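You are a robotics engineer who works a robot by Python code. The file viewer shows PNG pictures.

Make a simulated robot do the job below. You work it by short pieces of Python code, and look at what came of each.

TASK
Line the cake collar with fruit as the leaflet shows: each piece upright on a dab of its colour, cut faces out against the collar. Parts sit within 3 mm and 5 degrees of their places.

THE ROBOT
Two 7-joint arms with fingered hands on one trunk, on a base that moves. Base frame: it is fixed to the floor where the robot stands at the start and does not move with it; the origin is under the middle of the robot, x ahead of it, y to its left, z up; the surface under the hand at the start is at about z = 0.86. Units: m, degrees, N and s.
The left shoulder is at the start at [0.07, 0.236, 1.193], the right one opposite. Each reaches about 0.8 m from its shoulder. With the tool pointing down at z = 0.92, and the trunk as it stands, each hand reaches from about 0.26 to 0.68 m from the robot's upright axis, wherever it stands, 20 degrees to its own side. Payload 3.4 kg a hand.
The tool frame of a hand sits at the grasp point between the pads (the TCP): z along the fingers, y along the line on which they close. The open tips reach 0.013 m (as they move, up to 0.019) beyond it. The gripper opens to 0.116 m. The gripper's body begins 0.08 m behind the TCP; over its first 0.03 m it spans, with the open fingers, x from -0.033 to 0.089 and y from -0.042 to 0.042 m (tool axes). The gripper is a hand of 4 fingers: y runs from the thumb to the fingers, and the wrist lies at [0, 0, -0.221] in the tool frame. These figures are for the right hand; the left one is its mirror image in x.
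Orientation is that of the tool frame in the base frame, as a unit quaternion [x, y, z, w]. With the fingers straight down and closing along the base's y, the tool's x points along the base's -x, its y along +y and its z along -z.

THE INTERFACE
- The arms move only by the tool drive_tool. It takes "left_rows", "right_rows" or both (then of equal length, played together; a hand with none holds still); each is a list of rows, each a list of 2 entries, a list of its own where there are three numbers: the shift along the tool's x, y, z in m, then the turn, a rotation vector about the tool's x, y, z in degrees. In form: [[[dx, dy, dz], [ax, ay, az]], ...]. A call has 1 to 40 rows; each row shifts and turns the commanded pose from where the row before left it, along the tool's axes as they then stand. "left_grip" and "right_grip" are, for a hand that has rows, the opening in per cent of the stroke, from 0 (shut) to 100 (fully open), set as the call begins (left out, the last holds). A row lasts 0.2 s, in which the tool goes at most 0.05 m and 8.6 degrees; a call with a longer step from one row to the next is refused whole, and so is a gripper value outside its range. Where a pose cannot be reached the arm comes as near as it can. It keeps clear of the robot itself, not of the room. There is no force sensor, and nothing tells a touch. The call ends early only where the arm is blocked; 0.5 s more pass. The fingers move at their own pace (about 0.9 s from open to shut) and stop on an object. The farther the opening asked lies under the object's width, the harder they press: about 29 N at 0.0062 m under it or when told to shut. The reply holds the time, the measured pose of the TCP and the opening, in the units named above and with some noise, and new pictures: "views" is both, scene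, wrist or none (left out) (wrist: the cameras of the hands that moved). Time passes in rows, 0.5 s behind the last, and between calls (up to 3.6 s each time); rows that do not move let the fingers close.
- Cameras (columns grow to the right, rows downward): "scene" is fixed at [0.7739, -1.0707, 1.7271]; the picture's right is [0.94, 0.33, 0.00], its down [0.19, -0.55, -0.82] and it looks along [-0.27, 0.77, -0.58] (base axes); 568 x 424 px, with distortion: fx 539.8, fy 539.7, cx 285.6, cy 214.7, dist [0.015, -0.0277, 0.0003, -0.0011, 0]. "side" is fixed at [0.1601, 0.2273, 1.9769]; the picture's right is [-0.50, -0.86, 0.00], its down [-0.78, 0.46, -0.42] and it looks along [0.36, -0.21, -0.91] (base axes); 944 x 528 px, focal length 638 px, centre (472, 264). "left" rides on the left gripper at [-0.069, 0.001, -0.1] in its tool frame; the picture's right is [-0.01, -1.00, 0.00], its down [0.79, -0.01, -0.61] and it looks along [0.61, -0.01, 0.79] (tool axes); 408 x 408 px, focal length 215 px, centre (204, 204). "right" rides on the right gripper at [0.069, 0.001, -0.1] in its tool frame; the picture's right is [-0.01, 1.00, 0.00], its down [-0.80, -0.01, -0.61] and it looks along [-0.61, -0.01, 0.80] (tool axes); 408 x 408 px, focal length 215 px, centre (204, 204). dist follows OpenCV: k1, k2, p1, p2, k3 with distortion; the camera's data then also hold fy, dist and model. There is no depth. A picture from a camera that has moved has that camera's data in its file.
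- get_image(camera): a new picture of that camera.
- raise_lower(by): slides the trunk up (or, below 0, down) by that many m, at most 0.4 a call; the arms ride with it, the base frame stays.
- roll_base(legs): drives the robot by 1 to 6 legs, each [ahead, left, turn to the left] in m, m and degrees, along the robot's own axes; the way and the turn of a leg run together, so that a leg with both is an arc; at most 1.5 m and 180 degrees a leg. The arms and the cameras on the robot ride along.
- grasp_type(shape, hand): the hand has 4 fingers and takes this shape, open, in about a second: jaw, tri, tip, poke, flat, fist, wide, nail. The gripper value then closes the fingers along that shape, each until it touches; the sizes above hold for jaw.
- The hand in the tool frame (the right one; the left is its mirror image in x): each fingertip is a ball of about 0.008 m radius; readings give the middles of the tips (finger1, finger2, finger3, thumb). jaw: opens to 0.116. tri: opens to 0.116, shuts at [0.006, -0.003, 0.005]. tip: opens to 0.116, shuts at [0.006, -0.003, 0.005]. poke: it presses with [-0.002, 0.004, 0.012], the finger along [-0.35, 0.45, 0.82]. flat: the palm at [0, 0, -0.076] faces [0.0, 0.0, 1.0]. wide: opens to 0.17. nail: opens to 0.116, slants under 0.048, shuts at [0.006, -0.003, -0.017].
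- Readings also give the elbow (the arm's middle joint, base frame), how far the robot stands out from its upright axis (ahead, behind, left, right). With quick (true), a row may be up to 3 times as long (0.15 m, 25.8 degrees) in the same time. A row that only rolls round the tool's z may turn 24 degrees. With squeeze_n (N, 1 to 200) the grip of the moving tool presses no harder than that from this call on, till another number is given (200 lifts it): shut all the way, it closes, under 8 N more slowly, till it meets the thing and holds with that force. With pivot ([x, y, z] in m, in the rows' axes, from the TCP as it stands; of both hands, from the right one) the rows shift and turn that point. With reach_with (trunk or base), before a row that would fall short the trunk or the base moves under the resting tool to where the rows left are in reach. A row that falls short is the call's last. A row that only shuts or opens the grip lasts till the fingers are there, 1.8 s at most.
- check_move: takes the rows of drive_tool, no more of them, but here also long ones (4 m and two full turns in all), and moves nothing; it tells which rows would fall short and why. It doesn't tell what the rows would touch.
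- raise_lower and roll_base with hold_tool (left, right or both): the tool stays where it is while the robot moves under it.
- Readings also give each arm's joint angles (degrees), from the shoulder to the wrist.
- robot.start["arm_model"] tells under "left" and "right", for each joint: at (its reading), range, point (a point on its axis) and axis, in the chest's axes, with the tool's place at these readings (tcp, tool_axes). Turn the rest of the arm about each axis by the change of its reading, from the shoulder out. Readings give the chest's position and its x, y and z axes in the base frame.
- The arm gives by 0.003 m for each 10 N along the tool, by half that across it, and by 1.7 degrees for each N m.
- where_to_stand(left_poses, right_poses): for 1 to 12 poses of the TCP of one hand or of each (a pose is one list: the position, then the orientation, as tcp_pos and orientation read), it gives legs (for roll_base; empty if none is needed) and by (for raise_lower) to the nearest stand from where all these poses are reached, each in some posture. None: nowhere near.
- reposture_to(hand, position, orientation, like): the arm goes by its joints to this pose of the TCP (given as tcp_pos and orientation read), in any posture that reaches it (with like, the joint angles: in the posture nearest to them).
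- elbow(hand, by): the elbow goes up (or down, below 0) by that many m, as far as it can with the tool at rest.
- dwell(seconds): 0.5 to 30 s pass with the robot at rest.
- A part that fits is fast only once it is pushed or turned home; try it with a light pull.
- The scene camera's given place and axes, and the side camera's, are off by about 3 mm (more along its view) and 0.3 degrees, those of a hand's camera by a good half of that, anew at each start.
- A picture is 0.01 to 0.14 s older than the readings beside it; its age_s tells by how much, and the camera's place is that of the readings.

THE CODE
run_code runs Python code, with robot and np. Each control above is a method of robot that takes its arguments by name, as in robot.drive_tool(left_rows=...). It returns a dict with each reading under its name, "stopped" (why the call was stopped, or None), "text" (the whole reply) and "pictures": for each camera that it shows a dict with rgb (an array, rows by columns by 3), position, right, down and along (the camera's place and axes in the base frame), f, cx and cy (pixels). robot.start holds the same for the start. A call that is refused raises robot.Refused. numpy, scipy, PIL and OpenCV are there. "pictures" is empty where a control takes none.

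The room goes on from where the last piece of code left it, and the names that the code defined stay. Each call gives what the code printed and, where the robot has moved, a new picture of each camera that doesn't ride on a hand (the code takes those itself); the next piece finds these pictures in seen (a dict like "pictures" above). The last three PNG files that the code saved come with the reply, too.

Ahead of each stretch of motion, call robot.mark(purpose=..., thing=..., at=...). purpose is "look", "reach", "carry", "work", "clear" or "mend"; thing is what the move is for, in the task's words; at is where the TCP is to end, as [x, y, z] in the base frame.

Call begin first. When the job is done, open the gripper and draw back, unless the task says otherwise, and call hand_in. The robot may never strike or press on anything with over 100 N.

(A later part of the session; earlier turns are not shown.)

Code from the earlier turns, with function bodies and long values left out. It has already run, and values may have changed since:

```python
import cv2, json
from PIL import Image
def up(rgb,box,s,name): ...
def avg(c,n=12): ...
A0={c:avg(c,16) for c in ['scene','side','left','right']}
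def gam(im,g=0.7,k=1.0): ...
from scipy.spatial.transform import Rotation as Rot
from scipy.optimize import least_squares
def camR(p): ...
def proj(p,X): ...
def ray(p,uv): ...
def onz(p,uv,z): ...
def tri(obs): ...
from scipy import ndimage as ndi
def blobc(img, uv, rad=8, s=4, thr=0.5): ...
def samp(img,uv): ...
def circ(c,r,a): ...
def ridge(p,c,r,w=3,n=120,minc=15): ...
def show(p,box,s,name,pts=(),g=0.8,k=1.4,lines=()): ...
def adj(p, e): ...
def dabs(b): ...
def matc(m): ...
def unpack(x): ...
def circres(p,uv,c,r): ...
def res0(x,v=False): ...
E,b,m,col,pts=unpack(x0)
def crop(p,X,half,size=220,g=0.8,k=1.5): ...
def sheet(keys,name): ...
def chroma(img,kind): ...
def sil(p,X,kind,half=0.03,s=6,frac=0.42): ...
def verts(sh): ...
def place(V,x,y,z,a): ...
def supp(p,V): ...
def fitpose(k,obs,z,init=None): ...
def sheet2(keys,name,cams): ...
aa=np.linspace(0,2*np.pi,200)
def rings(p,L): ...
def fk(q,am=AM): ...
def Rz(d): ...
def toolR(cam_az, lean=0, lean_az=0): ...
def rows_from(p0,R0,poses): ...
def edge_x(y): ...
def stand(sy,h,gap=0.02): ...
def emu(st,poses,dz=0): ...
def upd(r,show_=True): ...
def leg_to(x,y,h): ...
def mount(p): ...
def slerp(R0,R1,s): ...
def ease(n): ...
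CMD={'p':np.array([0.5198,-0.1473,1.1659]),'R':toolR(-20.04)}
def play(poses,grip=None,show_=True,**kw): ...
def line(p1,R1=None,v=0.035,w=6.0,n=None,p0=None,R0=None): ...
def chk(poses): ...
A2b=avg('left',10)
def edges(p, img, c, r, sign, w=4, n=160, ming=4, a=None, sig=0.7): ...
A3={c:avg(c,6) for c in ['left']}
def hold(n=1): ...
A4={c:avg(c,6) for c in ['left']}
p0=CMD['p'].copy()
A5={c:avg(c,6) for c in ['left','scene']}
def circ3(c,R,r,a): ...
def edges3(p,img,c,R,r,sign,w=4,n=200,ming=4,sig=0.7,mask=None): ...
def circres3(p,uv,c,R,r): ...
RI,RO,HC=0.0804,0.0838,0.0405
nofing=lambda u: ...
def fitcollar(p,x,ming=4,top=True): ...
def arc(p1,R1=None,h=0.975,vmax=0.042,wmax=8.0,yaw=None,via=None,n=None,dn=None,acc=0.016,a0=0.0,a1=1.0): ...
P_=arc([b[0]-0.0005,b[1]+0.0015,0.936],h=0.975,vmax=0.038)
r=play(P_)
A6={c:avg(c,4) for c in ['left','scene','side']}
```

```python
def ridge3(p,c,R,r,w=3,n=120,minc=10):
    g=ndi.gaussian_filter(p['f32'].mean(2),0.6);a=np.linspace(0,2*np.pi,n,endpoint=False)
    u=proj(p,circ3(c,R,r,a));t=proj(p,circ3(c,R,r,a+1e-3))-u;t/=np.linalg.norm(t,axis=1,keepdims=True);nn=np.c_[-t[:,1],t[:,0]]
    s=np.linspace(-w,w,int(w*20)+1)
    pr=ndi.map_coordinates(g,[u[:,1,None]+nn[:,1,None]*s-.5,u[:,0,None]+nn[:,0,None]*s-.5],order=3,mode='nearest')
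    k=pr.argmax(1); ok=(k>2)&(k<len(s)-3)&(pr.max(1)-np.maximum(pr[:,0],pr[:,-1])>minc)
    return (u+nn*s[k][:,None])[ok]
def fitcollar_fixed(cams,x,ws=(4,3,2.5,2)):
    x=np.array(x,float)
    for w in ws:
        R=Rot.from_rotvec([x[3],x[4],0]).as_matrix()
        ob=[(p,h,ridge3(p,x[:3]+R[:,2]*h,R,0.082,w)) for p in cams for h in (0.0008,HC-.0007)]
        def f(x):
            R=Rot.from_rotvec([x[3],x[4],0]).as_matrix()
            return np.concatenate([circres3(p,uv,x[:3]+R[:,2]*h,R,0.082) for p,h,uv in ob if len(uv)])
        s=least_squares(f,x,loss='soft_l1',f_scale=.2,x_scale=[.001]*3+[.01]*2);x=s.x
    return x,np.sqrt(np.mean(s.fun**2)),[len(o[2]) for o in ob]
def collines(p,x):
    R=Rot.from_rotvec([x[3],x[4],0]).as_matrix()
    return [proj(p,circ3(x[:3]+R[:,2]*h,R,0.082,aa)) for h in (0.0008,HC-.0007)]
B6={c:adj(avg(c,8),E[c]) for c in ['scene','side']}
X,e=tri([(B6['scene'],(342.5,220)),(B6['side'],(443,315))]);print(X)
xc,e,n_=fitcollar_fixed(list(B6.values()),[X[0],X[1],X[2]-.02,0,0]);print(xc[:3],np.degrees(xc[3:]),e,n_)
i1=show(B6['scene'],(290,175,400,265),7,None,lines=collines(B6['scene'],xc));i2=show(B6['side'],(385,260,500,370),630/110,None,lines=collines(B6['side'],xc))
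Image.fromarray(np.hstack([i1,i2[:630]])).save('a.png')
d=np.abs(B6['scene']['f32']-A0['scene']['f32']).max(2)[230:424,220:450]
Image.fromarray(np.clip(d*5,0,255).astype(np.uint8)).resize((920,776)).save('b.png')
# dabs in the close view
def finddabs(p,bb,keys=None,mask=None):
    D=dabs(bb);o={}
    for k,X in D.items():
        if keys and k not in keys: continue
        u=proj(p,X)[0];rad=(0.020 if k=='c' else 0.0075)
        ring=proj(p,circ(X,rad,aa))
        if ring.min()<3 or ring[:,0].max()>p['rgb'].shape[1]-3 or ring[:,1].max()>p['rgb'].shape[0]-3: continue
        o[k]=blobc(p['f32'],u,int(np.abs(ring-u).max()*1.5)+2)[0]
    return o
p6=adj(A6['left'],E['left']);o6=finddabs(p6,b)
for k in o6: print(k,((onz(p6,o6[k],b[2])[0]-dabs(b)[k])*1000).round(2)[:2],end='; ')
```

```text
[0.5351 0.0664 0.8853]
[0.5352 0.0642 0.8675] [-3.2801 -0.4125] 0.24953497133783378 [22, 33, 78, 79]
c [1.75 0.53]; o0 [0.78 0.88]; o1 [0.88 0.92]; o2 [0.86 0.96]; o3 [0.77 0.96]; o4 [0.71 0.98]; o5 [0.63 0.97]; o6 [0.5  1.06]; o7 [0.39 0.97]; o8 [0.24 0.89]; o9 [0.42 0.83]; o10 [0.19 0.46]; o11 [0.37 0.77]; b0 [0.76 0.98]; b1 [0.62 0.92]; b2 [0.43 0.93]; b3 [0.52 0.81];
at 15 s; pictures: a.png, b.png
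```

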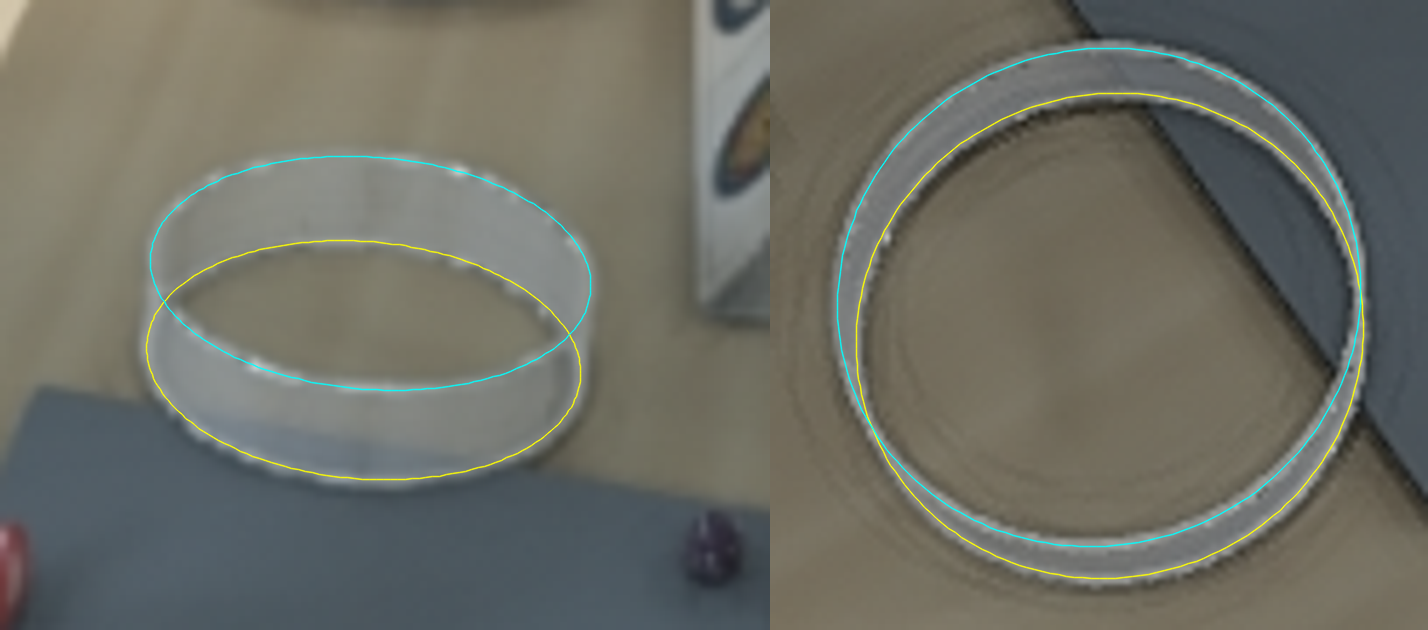

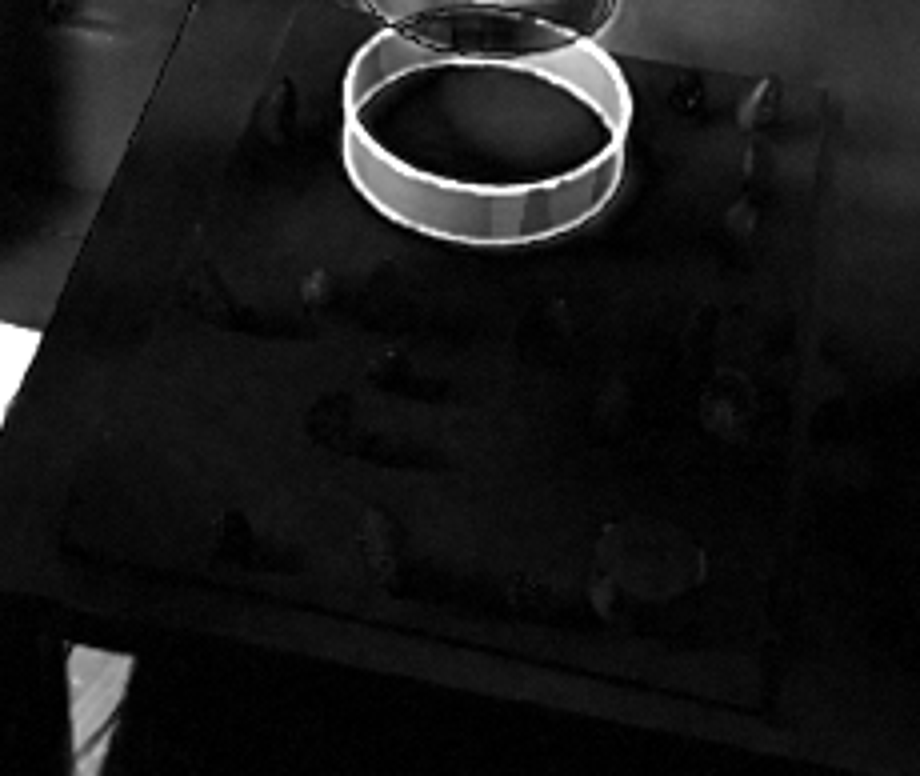

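```python
Rc=Rot.from_rotvec([xc[3],xc[4],0]).as_matrix()
az=np.radians(250);pg=xc[:3]+Rc@[0.0798*np.cos(az),0.0798*np.sin(az),0.0315];Rg=Rc@toolR(-20)
print(pg)
robot.mark(purpose='mend',thing='cake collar',at=list(map(float,pg)))
r=upd(robot.grasp_type(shape='jaw',hand='left'))
P_=arc(pg,Rg,h=0.985);print(len(P_),chk(P_))
r=play(P_,grip=26);print(r['left_fingertips'])
A7={c:avg(c,4) for c in ['left','scene']}
show(A7['left'],(0,0,408,408),3,'a.png');show(A7['scene'],(270,160,400,280),7,'b.png')
```

```text
[ 0.5077 -0.0089  0.9031]
t 16.2 stop None p [0.4546 0.4341 0.9356] camaz -20.04 z [-0.002   0.0003 -1.    ] w 0.1161 q [88.8, 125.6, -95.4, 88.4, -89.1, 83.7, -127.3] base [0.0745, -0.1534, -19.9] chest [0.076, -0.152, 1.192]
16 every row is in reach
t 19.8 stop None p [ 0.5043 -0.008   0.9056] camaz -20.02 z [ 0.0087 -0.0543 -0.9985] w 0.0306 q [76.3, 82.2, -89.8, 131.1, -99.6, 78.0, -40.5] base [0.0745, -0.1534, -19.9] chest [0.0776, -0.1535, 1.1932]
   err mm [-3.4  0.9  2.5] deg [ 0.17 -0.09 -0.05]
[[-0.0188, 0.0223, 0.0039], [0.0193, 0.0222, 0.0038], [0.0189, -0.0234, 0.0052], [-0.0189, -0.0229, 0.0047]]
at 20 s; pictures: scene, side, a.png, b.png
```

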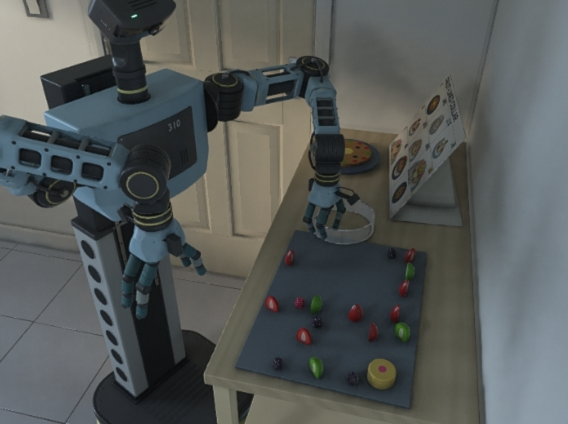

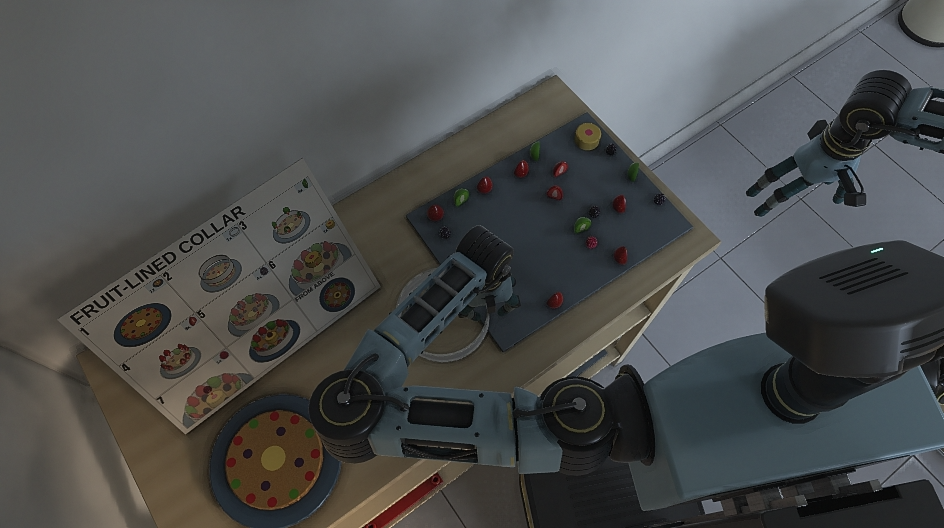

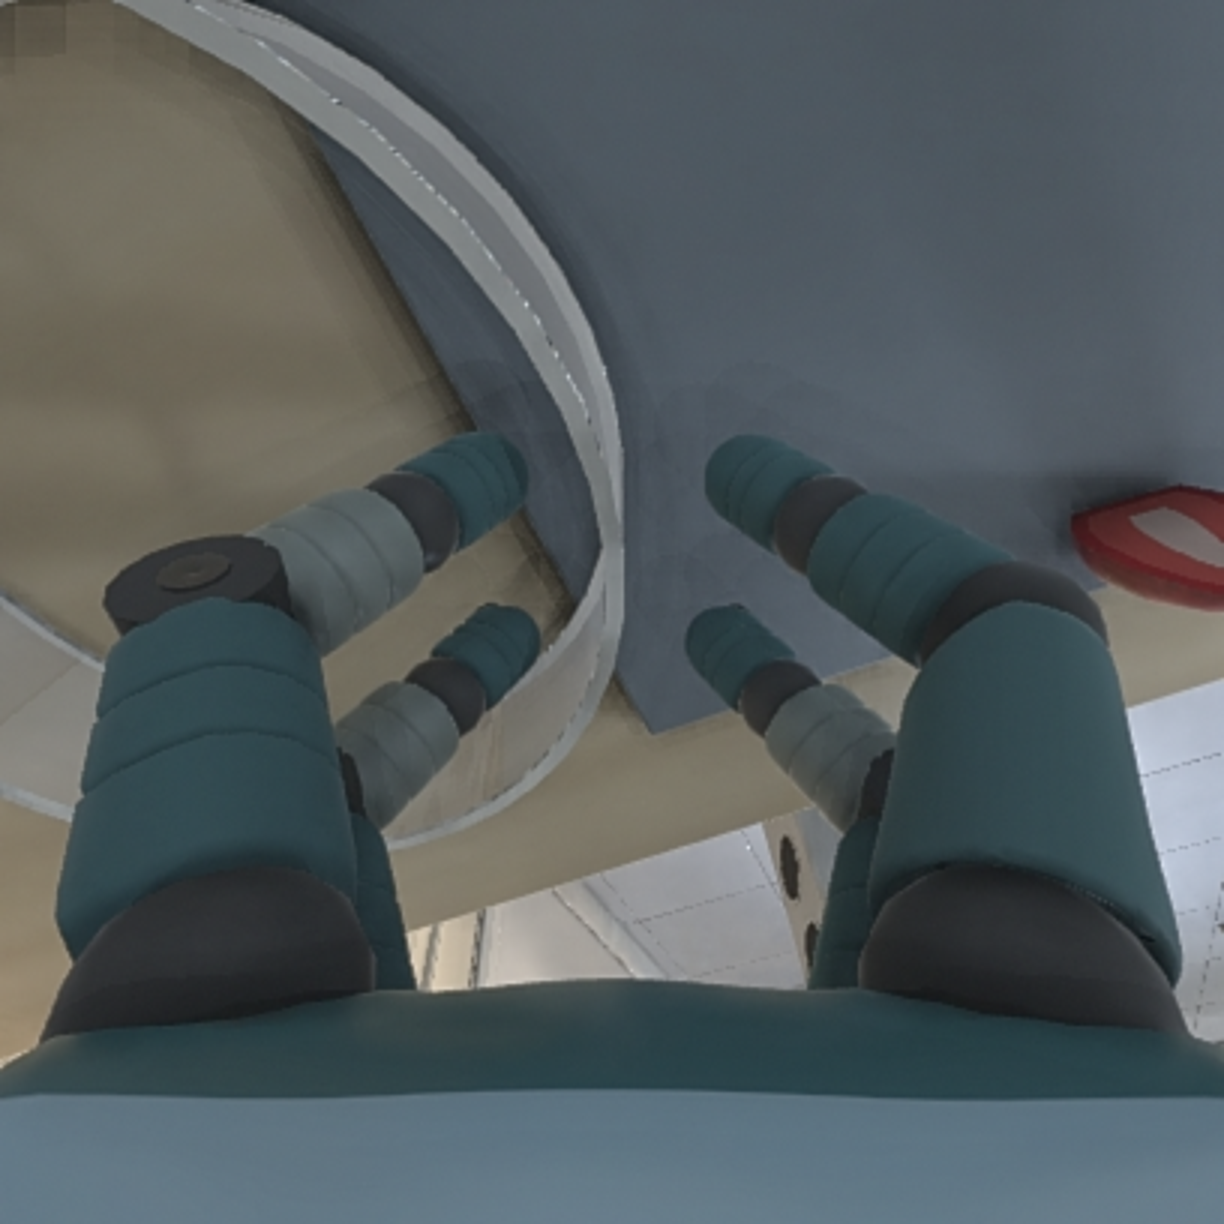

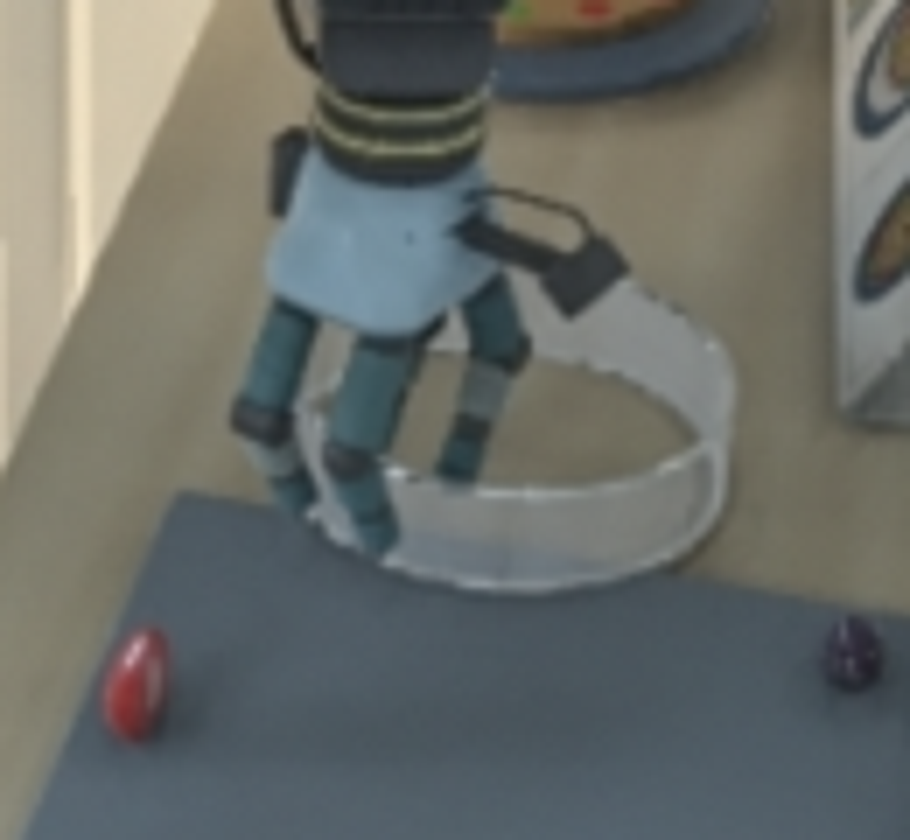

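```python
# hand pose from the hand camera's pose
MP=np.array([-0.0670,0.0010,-0.1010]);MR=camR({'right':[-0.0095,-1,-0.002],'down':[0.7953,-0.0064,-0.6062],'along':[0.6062,-0.0075,0.7953]})
def handpose(p):
    R=camR(p).T@MR; return p['position']-R@MP,R
def rep(p):
    t,R=handpose(p);print('   cam-TCP',t,'err mm',((t-CMD['p'])*1000).round(1),'deg',np.degrees(Rot.from_matrix(R@CMD['R'].T).as_rotvec()).round(2))
rep(A7['left']);p=avg('left',2);rep(p)
robot.mark(purpose='carry',thing='cake collar',at=[0.4297,0.3573,0.908])
r=play(hold(1),grip=0,squeeze_n=200);print(r['left_fingertips'])
p0=CMD['p'].copy();R0=CMD['R'];R1=toolR(-20)
r=play([(p0+[0,0,z],slerp(R0,R1,s)) for z,s in [(0.003,.15),(0.009,.45),(0.018,.8),(0.025,1)]]);print(r['left_fingertips'])
A8={c:adj(avg(c,3),E[c]) for c in ['left','scene','side']};rep(A8['left'])
show(A8['left'],(0,0,408,408),3,'a.png');show(A8['scene'],(270,160,400,280),7,'b.png')
```

```text
cam-TCP [ 0.5078 -0.0096  0.9049] err mm [ 0.1 -0.7  1.9] deg [ 0.2   0.03 -0.11]
   cam-TCP [ 0.5078 -0.0096  0.9049] err mm [ 0.1 -0.7  1.9] deg [ 0.2   0.03 -0.11]
t 21.7 stop None p [ 0.5081 -0.0077  0.9051] camaz -20.02 z [ 0.0064 -0.056  -0.9984] w 0.0 q [76.2, 82.2, -89.8, 131.1, -99.7, 77.9, -40.5] base [0.0745, -0.1534, -19.9] chest [0.0778, -0.1533, 1.1932]
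   err mm [0.4 1.2 2. ] deg [ 0.07  0.05 -0.06]
[[-0.0193, 0.0079, 0.004], [0.0194, 0.0082, 0.0036], [0.0183, -0.004, 0.0041], [-0.0191, -0.0057, 0.0035]]
t 23.1 stop None p [ 0.5065 -0.0089  0.9296] camaz -20.04 z [ 0.  0. -1.] w 0.0002 q [83.6, 80.1, -92.0, 131.3, -96.5, 84.5, -38.5] base [0.0745, -0.1534, -19.9] chest [0.0777, -0.1535, 1.1932]
   err mm [-1.2 -0.   1.5] deg [-0.   -0.   -0.04]
[[-0.0193, 0.0079, 0.004], [0.0194, 0.0082, 0.0036], [0.0183, -0.004, 0.0041], [-0.0184, -0.003, 0.003]]
   cam-TCP [ 0.5091 -0.011   0.928 ] err mm [ 1.4 -2.1 -0. ] deg [ 0.22 -0.04 -0.01]
at 23 s; pictures: scene, side, a.png, b.png
```

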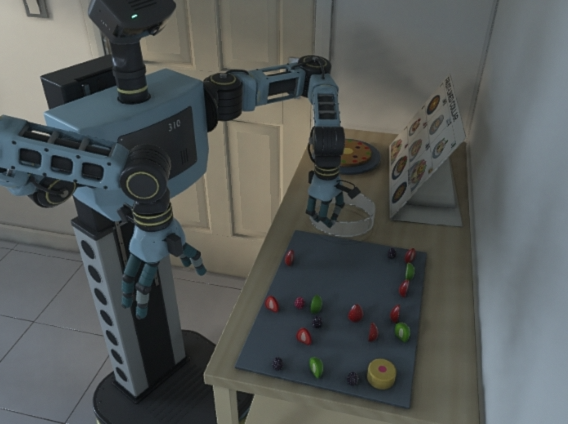

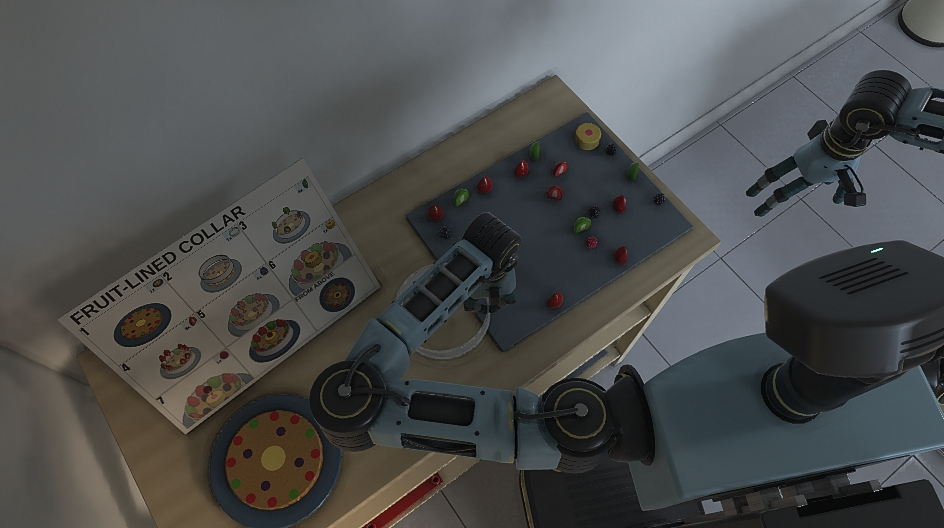

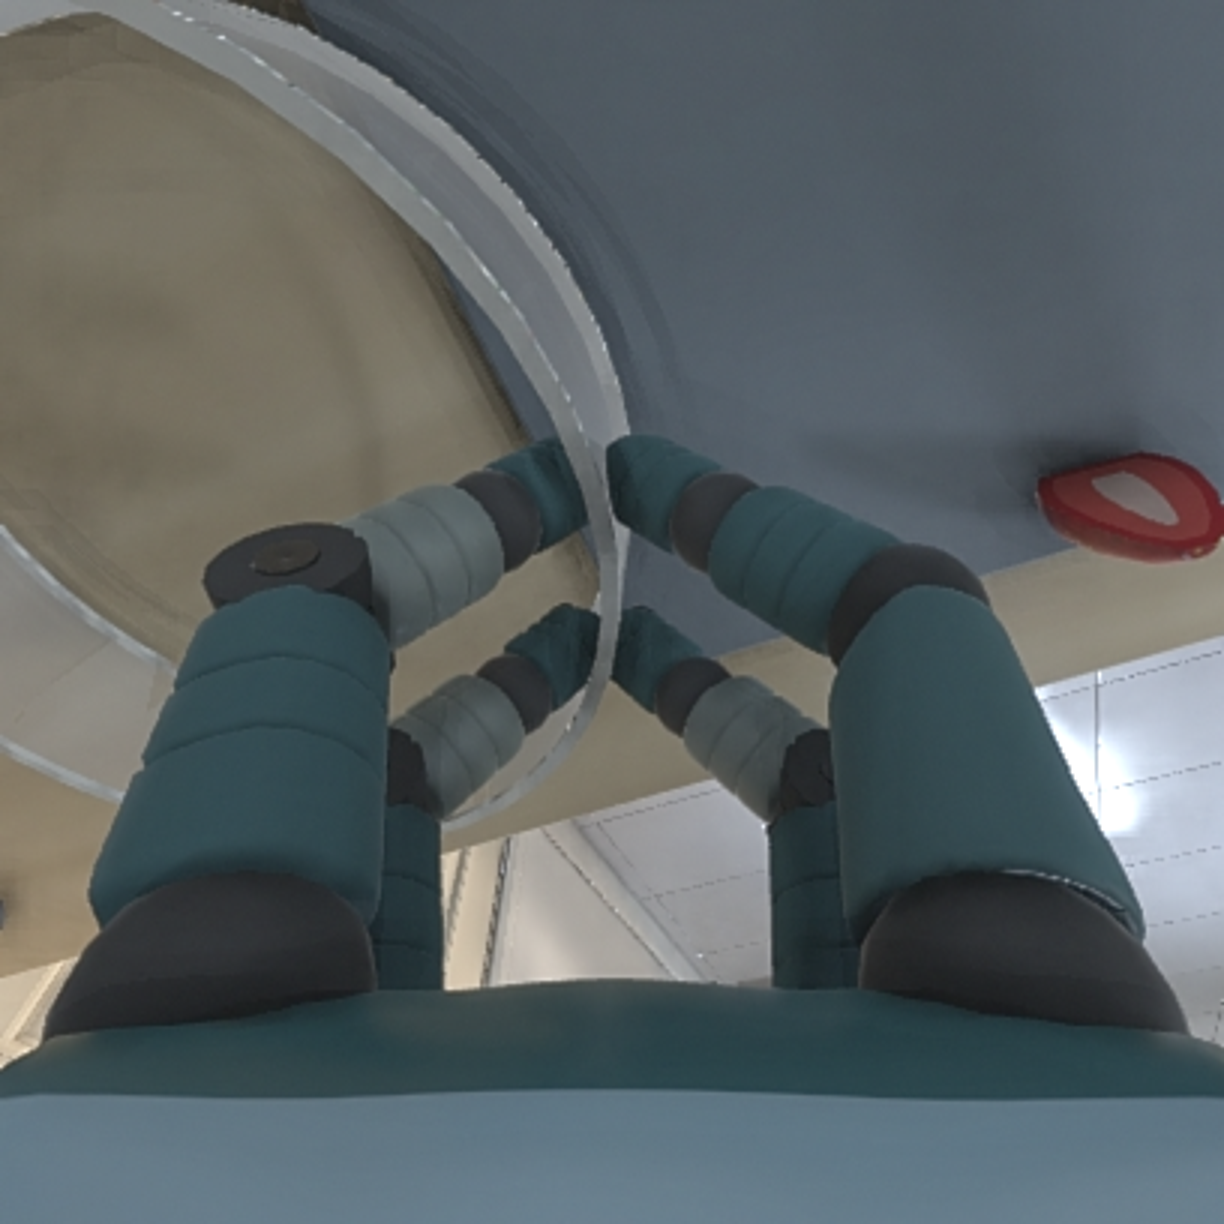

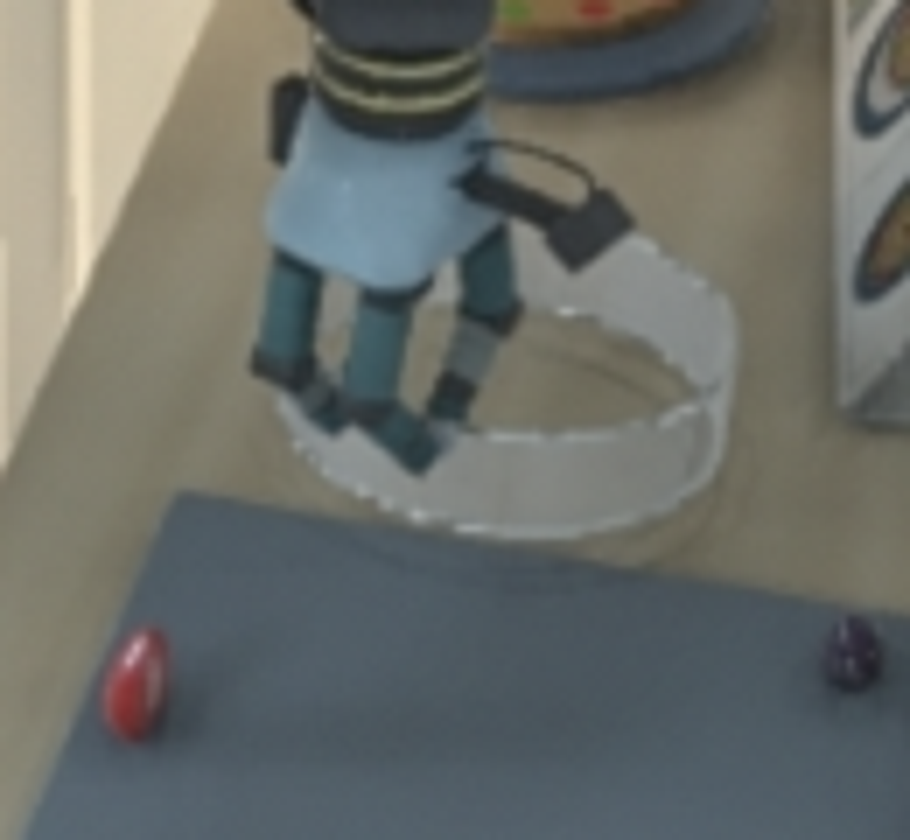

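```python
A9={c:adj(avg(c,4),E[c]) for c in ['left','scene','side']};rep(A9['left'])
print('change',np.abs(A9['left']['f32']-A8['left']['f32']).mean())
x9,e,n_=fitcollar_fixed([A9['scene'],A9['side']],[xc[0],xc[1],0.893,-.05,0],ws=(4,4,3,3,2,2));print(x9[:3],np.degrees(x9[3:]),e,n_)
i1=show(A9['scene'],(290,165,400,255),7,None,lines=collines(A9['scene'],x9));i2=show(A9['side'],(385,255,500,365),630/110,None,lines=collines(A9['side'],x9))
Image.fromarray(np.hstack([i1,i2[:630]])).save('a.png')
def collines2(p,x):
    R=Rot.from_rotvec([x[3],x[4],0]).as_matrix();o=[]
    for h,r in [(0,RI),(0,RO),(HC,RI),(HC,RO)]:
        X=circ3(x[:3]+R[:,2]*h,R,r,aa);o.append(proj(p,X))
    return o
show(A9['left'],(0,0,260,300),4.5,'b.png',lines=collines2(A9['left'],x9))
d=np.abs(A9['left']['f32']-A8['left']['f32']).max(2)
Image.fromarray(np.clip(d*5,0,255).astype(np.uint8)).resize((816,816)).save('c.png')
```

```text
cam-TCP [ 0.5091 -0.011   0.928 ] err mm [ 1.4 -2.1 -0. ] deg [ 0.22 -0.04 -0.01]
change 1.6206654
[0.5329 0.0645 0.8908] [-3.9573  1.456 ] 0.34044800932688585 [16, 6, 35, 23]
at 23 s; pictures: a.png, b.png, c.png
```

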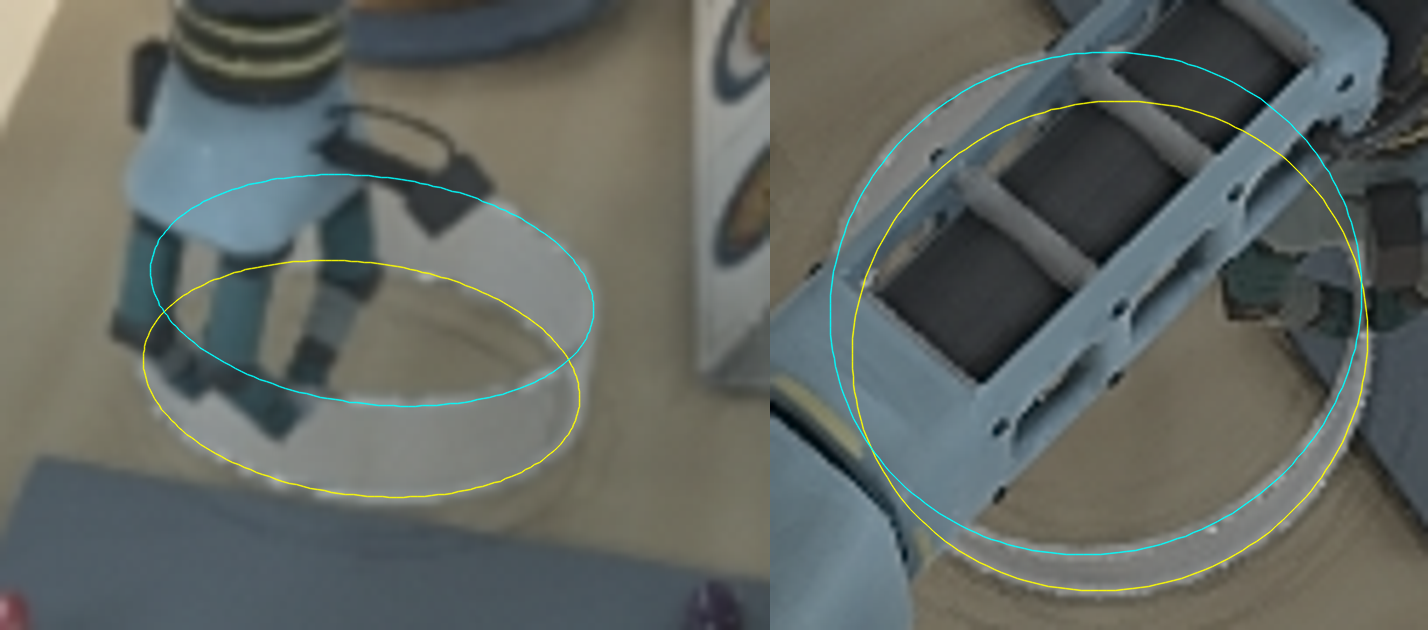

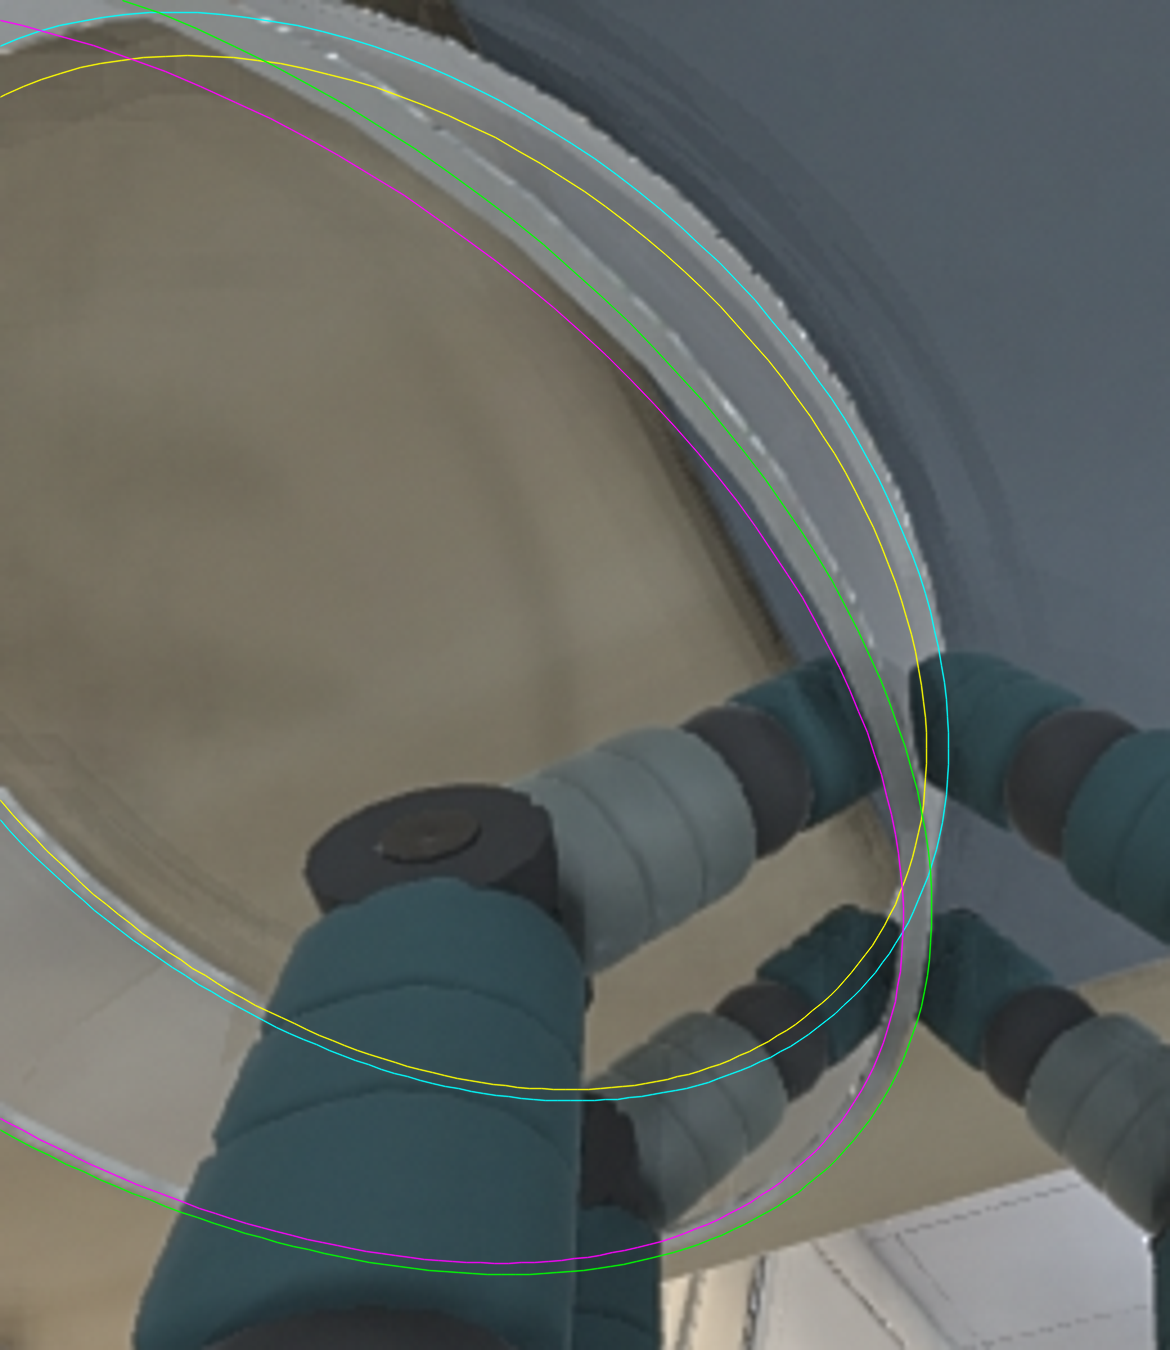

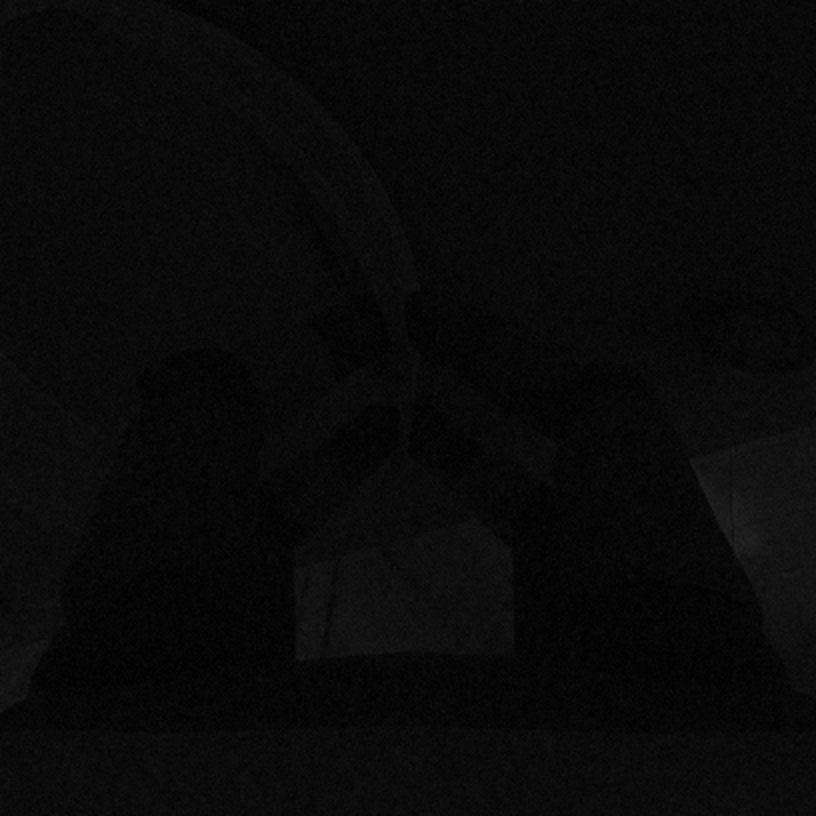

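```python
def edgesC(p,img,c,R,r,w=4,n=240,ming=3,sig=0.7,mask=None,sign=1):
    # colour-gradient edge, with sign on the blue channel (the collar is paler and bluer than what lies behind it)
    return edges3(p,img[...,2],c,R,r,sign,w,n,ming,sig,mask)
def inpoly(poly):
    poly=np.array(poly,np.float32)
    return lambda u:np.array([cv2.pointPolygonTest(poly,(float(a),float(c)),False)>0 for a,c in u])
m_near=inpoly([(52,0),(215,0),(215,142),(175,142),(150,100),(52,30)])
m_topleft=inpoly([(2,0),(28,0),(28,30),(2,30)])
m_farleft=inpoly([(2,165),(50,205),(38,275),(2,275)])
m_farmid=inpoly([(150,240),(200,225),(205,280),(150,285)])
SPEC=[(0,RO,-1,m_near),(HC,RI,1,m_near),(0,RI,1,m_topleft),(0,RI,1,m_farleft),(HC,RO,-1,m_farleft),(HC,RO,-1,m_farmid)]
def fitheld(p,x,ws=(12,8,4,2.5,2),extra=()):
    x=np.array(x,float)
    for w in ws:
        R=Rot.from_rotvec([x[3],x[4],0]).as_matrix()
        ob=[(h,r,edgesC(p,p['f32'],x[:3]+R[:,2]*h,R,r,w if mk in (m_near,m_topleft) else min(w,4),mask=mk,sign=sg)) for h,r,sg,mk in SPEC]
        def f(x):
            R=Rot.from_rotvec([x[3],x[4],0]).as_matrix()
            return np.concatenate([circres3(p,uv,x[:3]+R[:,2]*h,R,r) for h,r,uv in ob if len(uv)])
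        s=least_squares(f,x,loss='soft_l1',f_scale=.3,x_scale=[.001]*3+[.01]*2);x=s.x
    return x,np.sqrt(np.mean(s.fun**2)),ob
xh,e,ob=fitheld(A9['left'],x9+[.003,0,0,0,0]);print(xh[:3],np.degrees(xh[3:]),e,[len(o[2]) for o in ob])
show(A9['left'],(0,0,260,300),4.5,'b.png',lines=collines2(A9['left'],xh),pts=[o[2] for o in ob if len(o[2])])
i1=show(A9['scene'],(290,165,400,255),7,None,lines=collines(A9['scene'],xh));i2=show(A9['side'],(385,255,500,365),630/110,None,lines=collines(A9['side'],xh))
Image.fromarray(np.hstack([i1,i2[:630]])).save('a.png')
```

```text
[0.5355 0.0629 0.8912] [-4.9164  1.8737] 0.46548864735682466 [42, 29, 7, 21, 11, 21]
at 23 s; pictures: b.png, a.png
```

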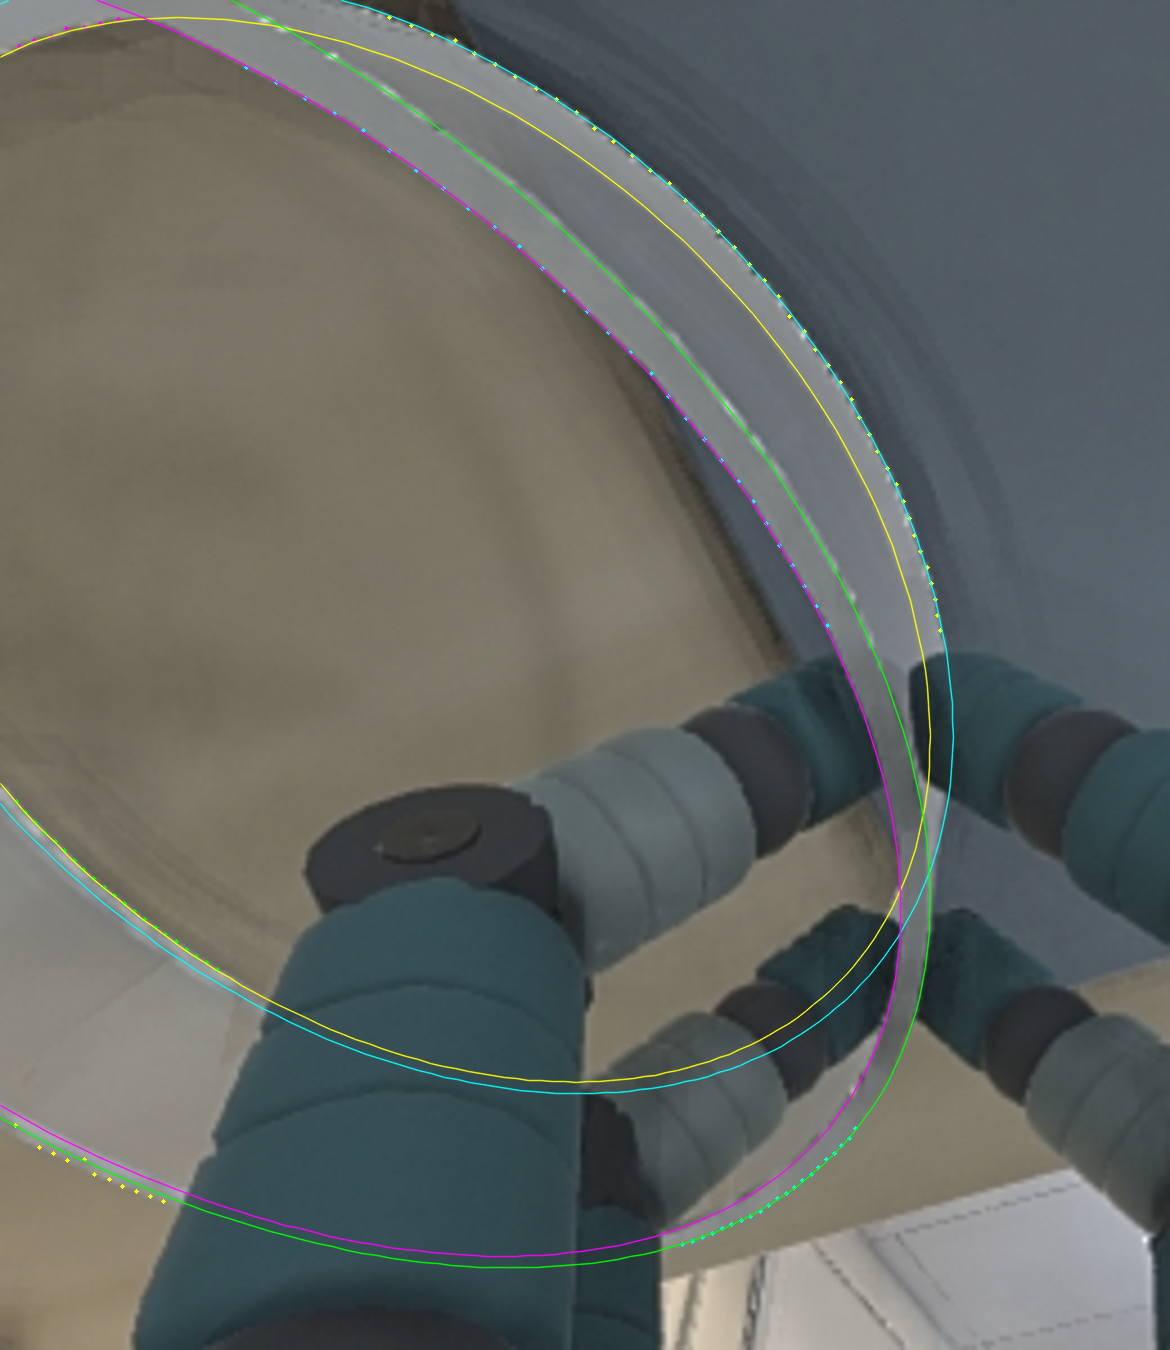

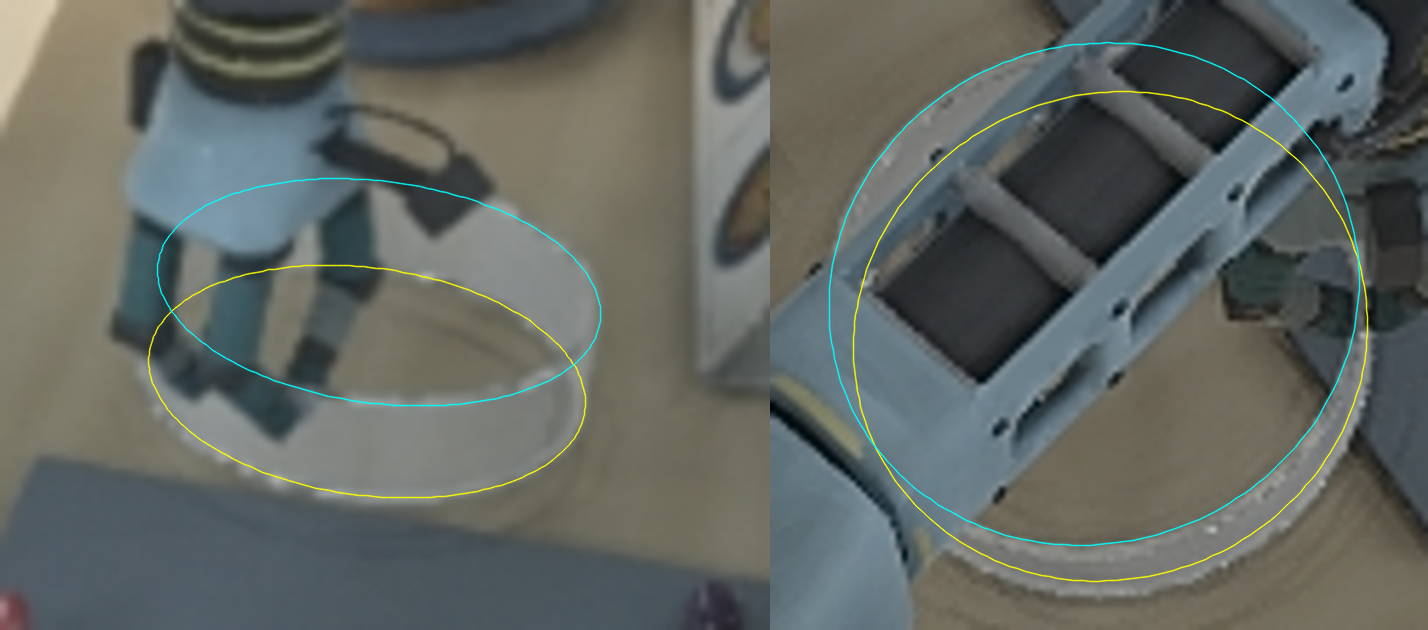

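```python
t9,R9=handpose(A9['left'])
cin=R9.T@(xh[:3]-t9);Rin=R9.T@Rot.from_rotvec([np.radians(-4.7),np.radians(1.75),0]).as_matrix();print(cin)
Rt=Rin.T
pt=np.array([0.4570,0.4320,b[2]+0.014])-Rt@cin;print(pt)
robot.mark(purpose='carry',thing='cake collar',at=list(map(float,pt-[0,0,0.026])))
P_=arc(pt,Rt,h=0.962,vmax=0.034);print(len(P_),chk(P_))
r=play(P_);print(r['left_fingertips'])
A10={c:adj(avg(c,4),E[c]) for c in ['left','scene','side']};rep(A10['left'])
t,R=handpose(A10['left']);x=np.r_[t+R@cin,Rot.from_matrix(R@Rin).as_rotvec()[:2]]
show(A10['left'],(0,0,260,300),4.5,'a.png',lines=collines2(A10['left'],x))
show(A10['left'],(0,0,408,408),3,'b.png')
show(A10['scene'],(290,90,410,190),8,'c.png')
```

```text
[0.0005 0.0783 0.0371]
[0.4296 0.3554 0.932 ]
16 every row is in reach
t 26.8 stop None p [0.4284 0.3587 0.9326] camaz -20.05 z [ 0.0287  0.0822 -0.9962] w 0.0001 q [86.5, 137.3, -95.8, 115.7, -96.1, 79.7, -111.0] base [0.0745, -0.1534, -19.9] chest [0.0765, -0.1525, 1.1917]
   err mm [-1.2  3.3  0.6] deg [-0.21  0.14 -0.05]
[[-0.019, 0.0081, 0.003], [0.0194, 0.0082, 0.0036], [0.0182, -0.0041, 0.0027], [-0.0184, -0.003, 0.003]]
   cam-TCP [0.4306 0.3569 0.9318] err mm [ 1.   1.5 -0.3] deg [-0.04  0.05  0.02]
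at 27 s; pictures: scene, side, a.png, b.png, c.png
```

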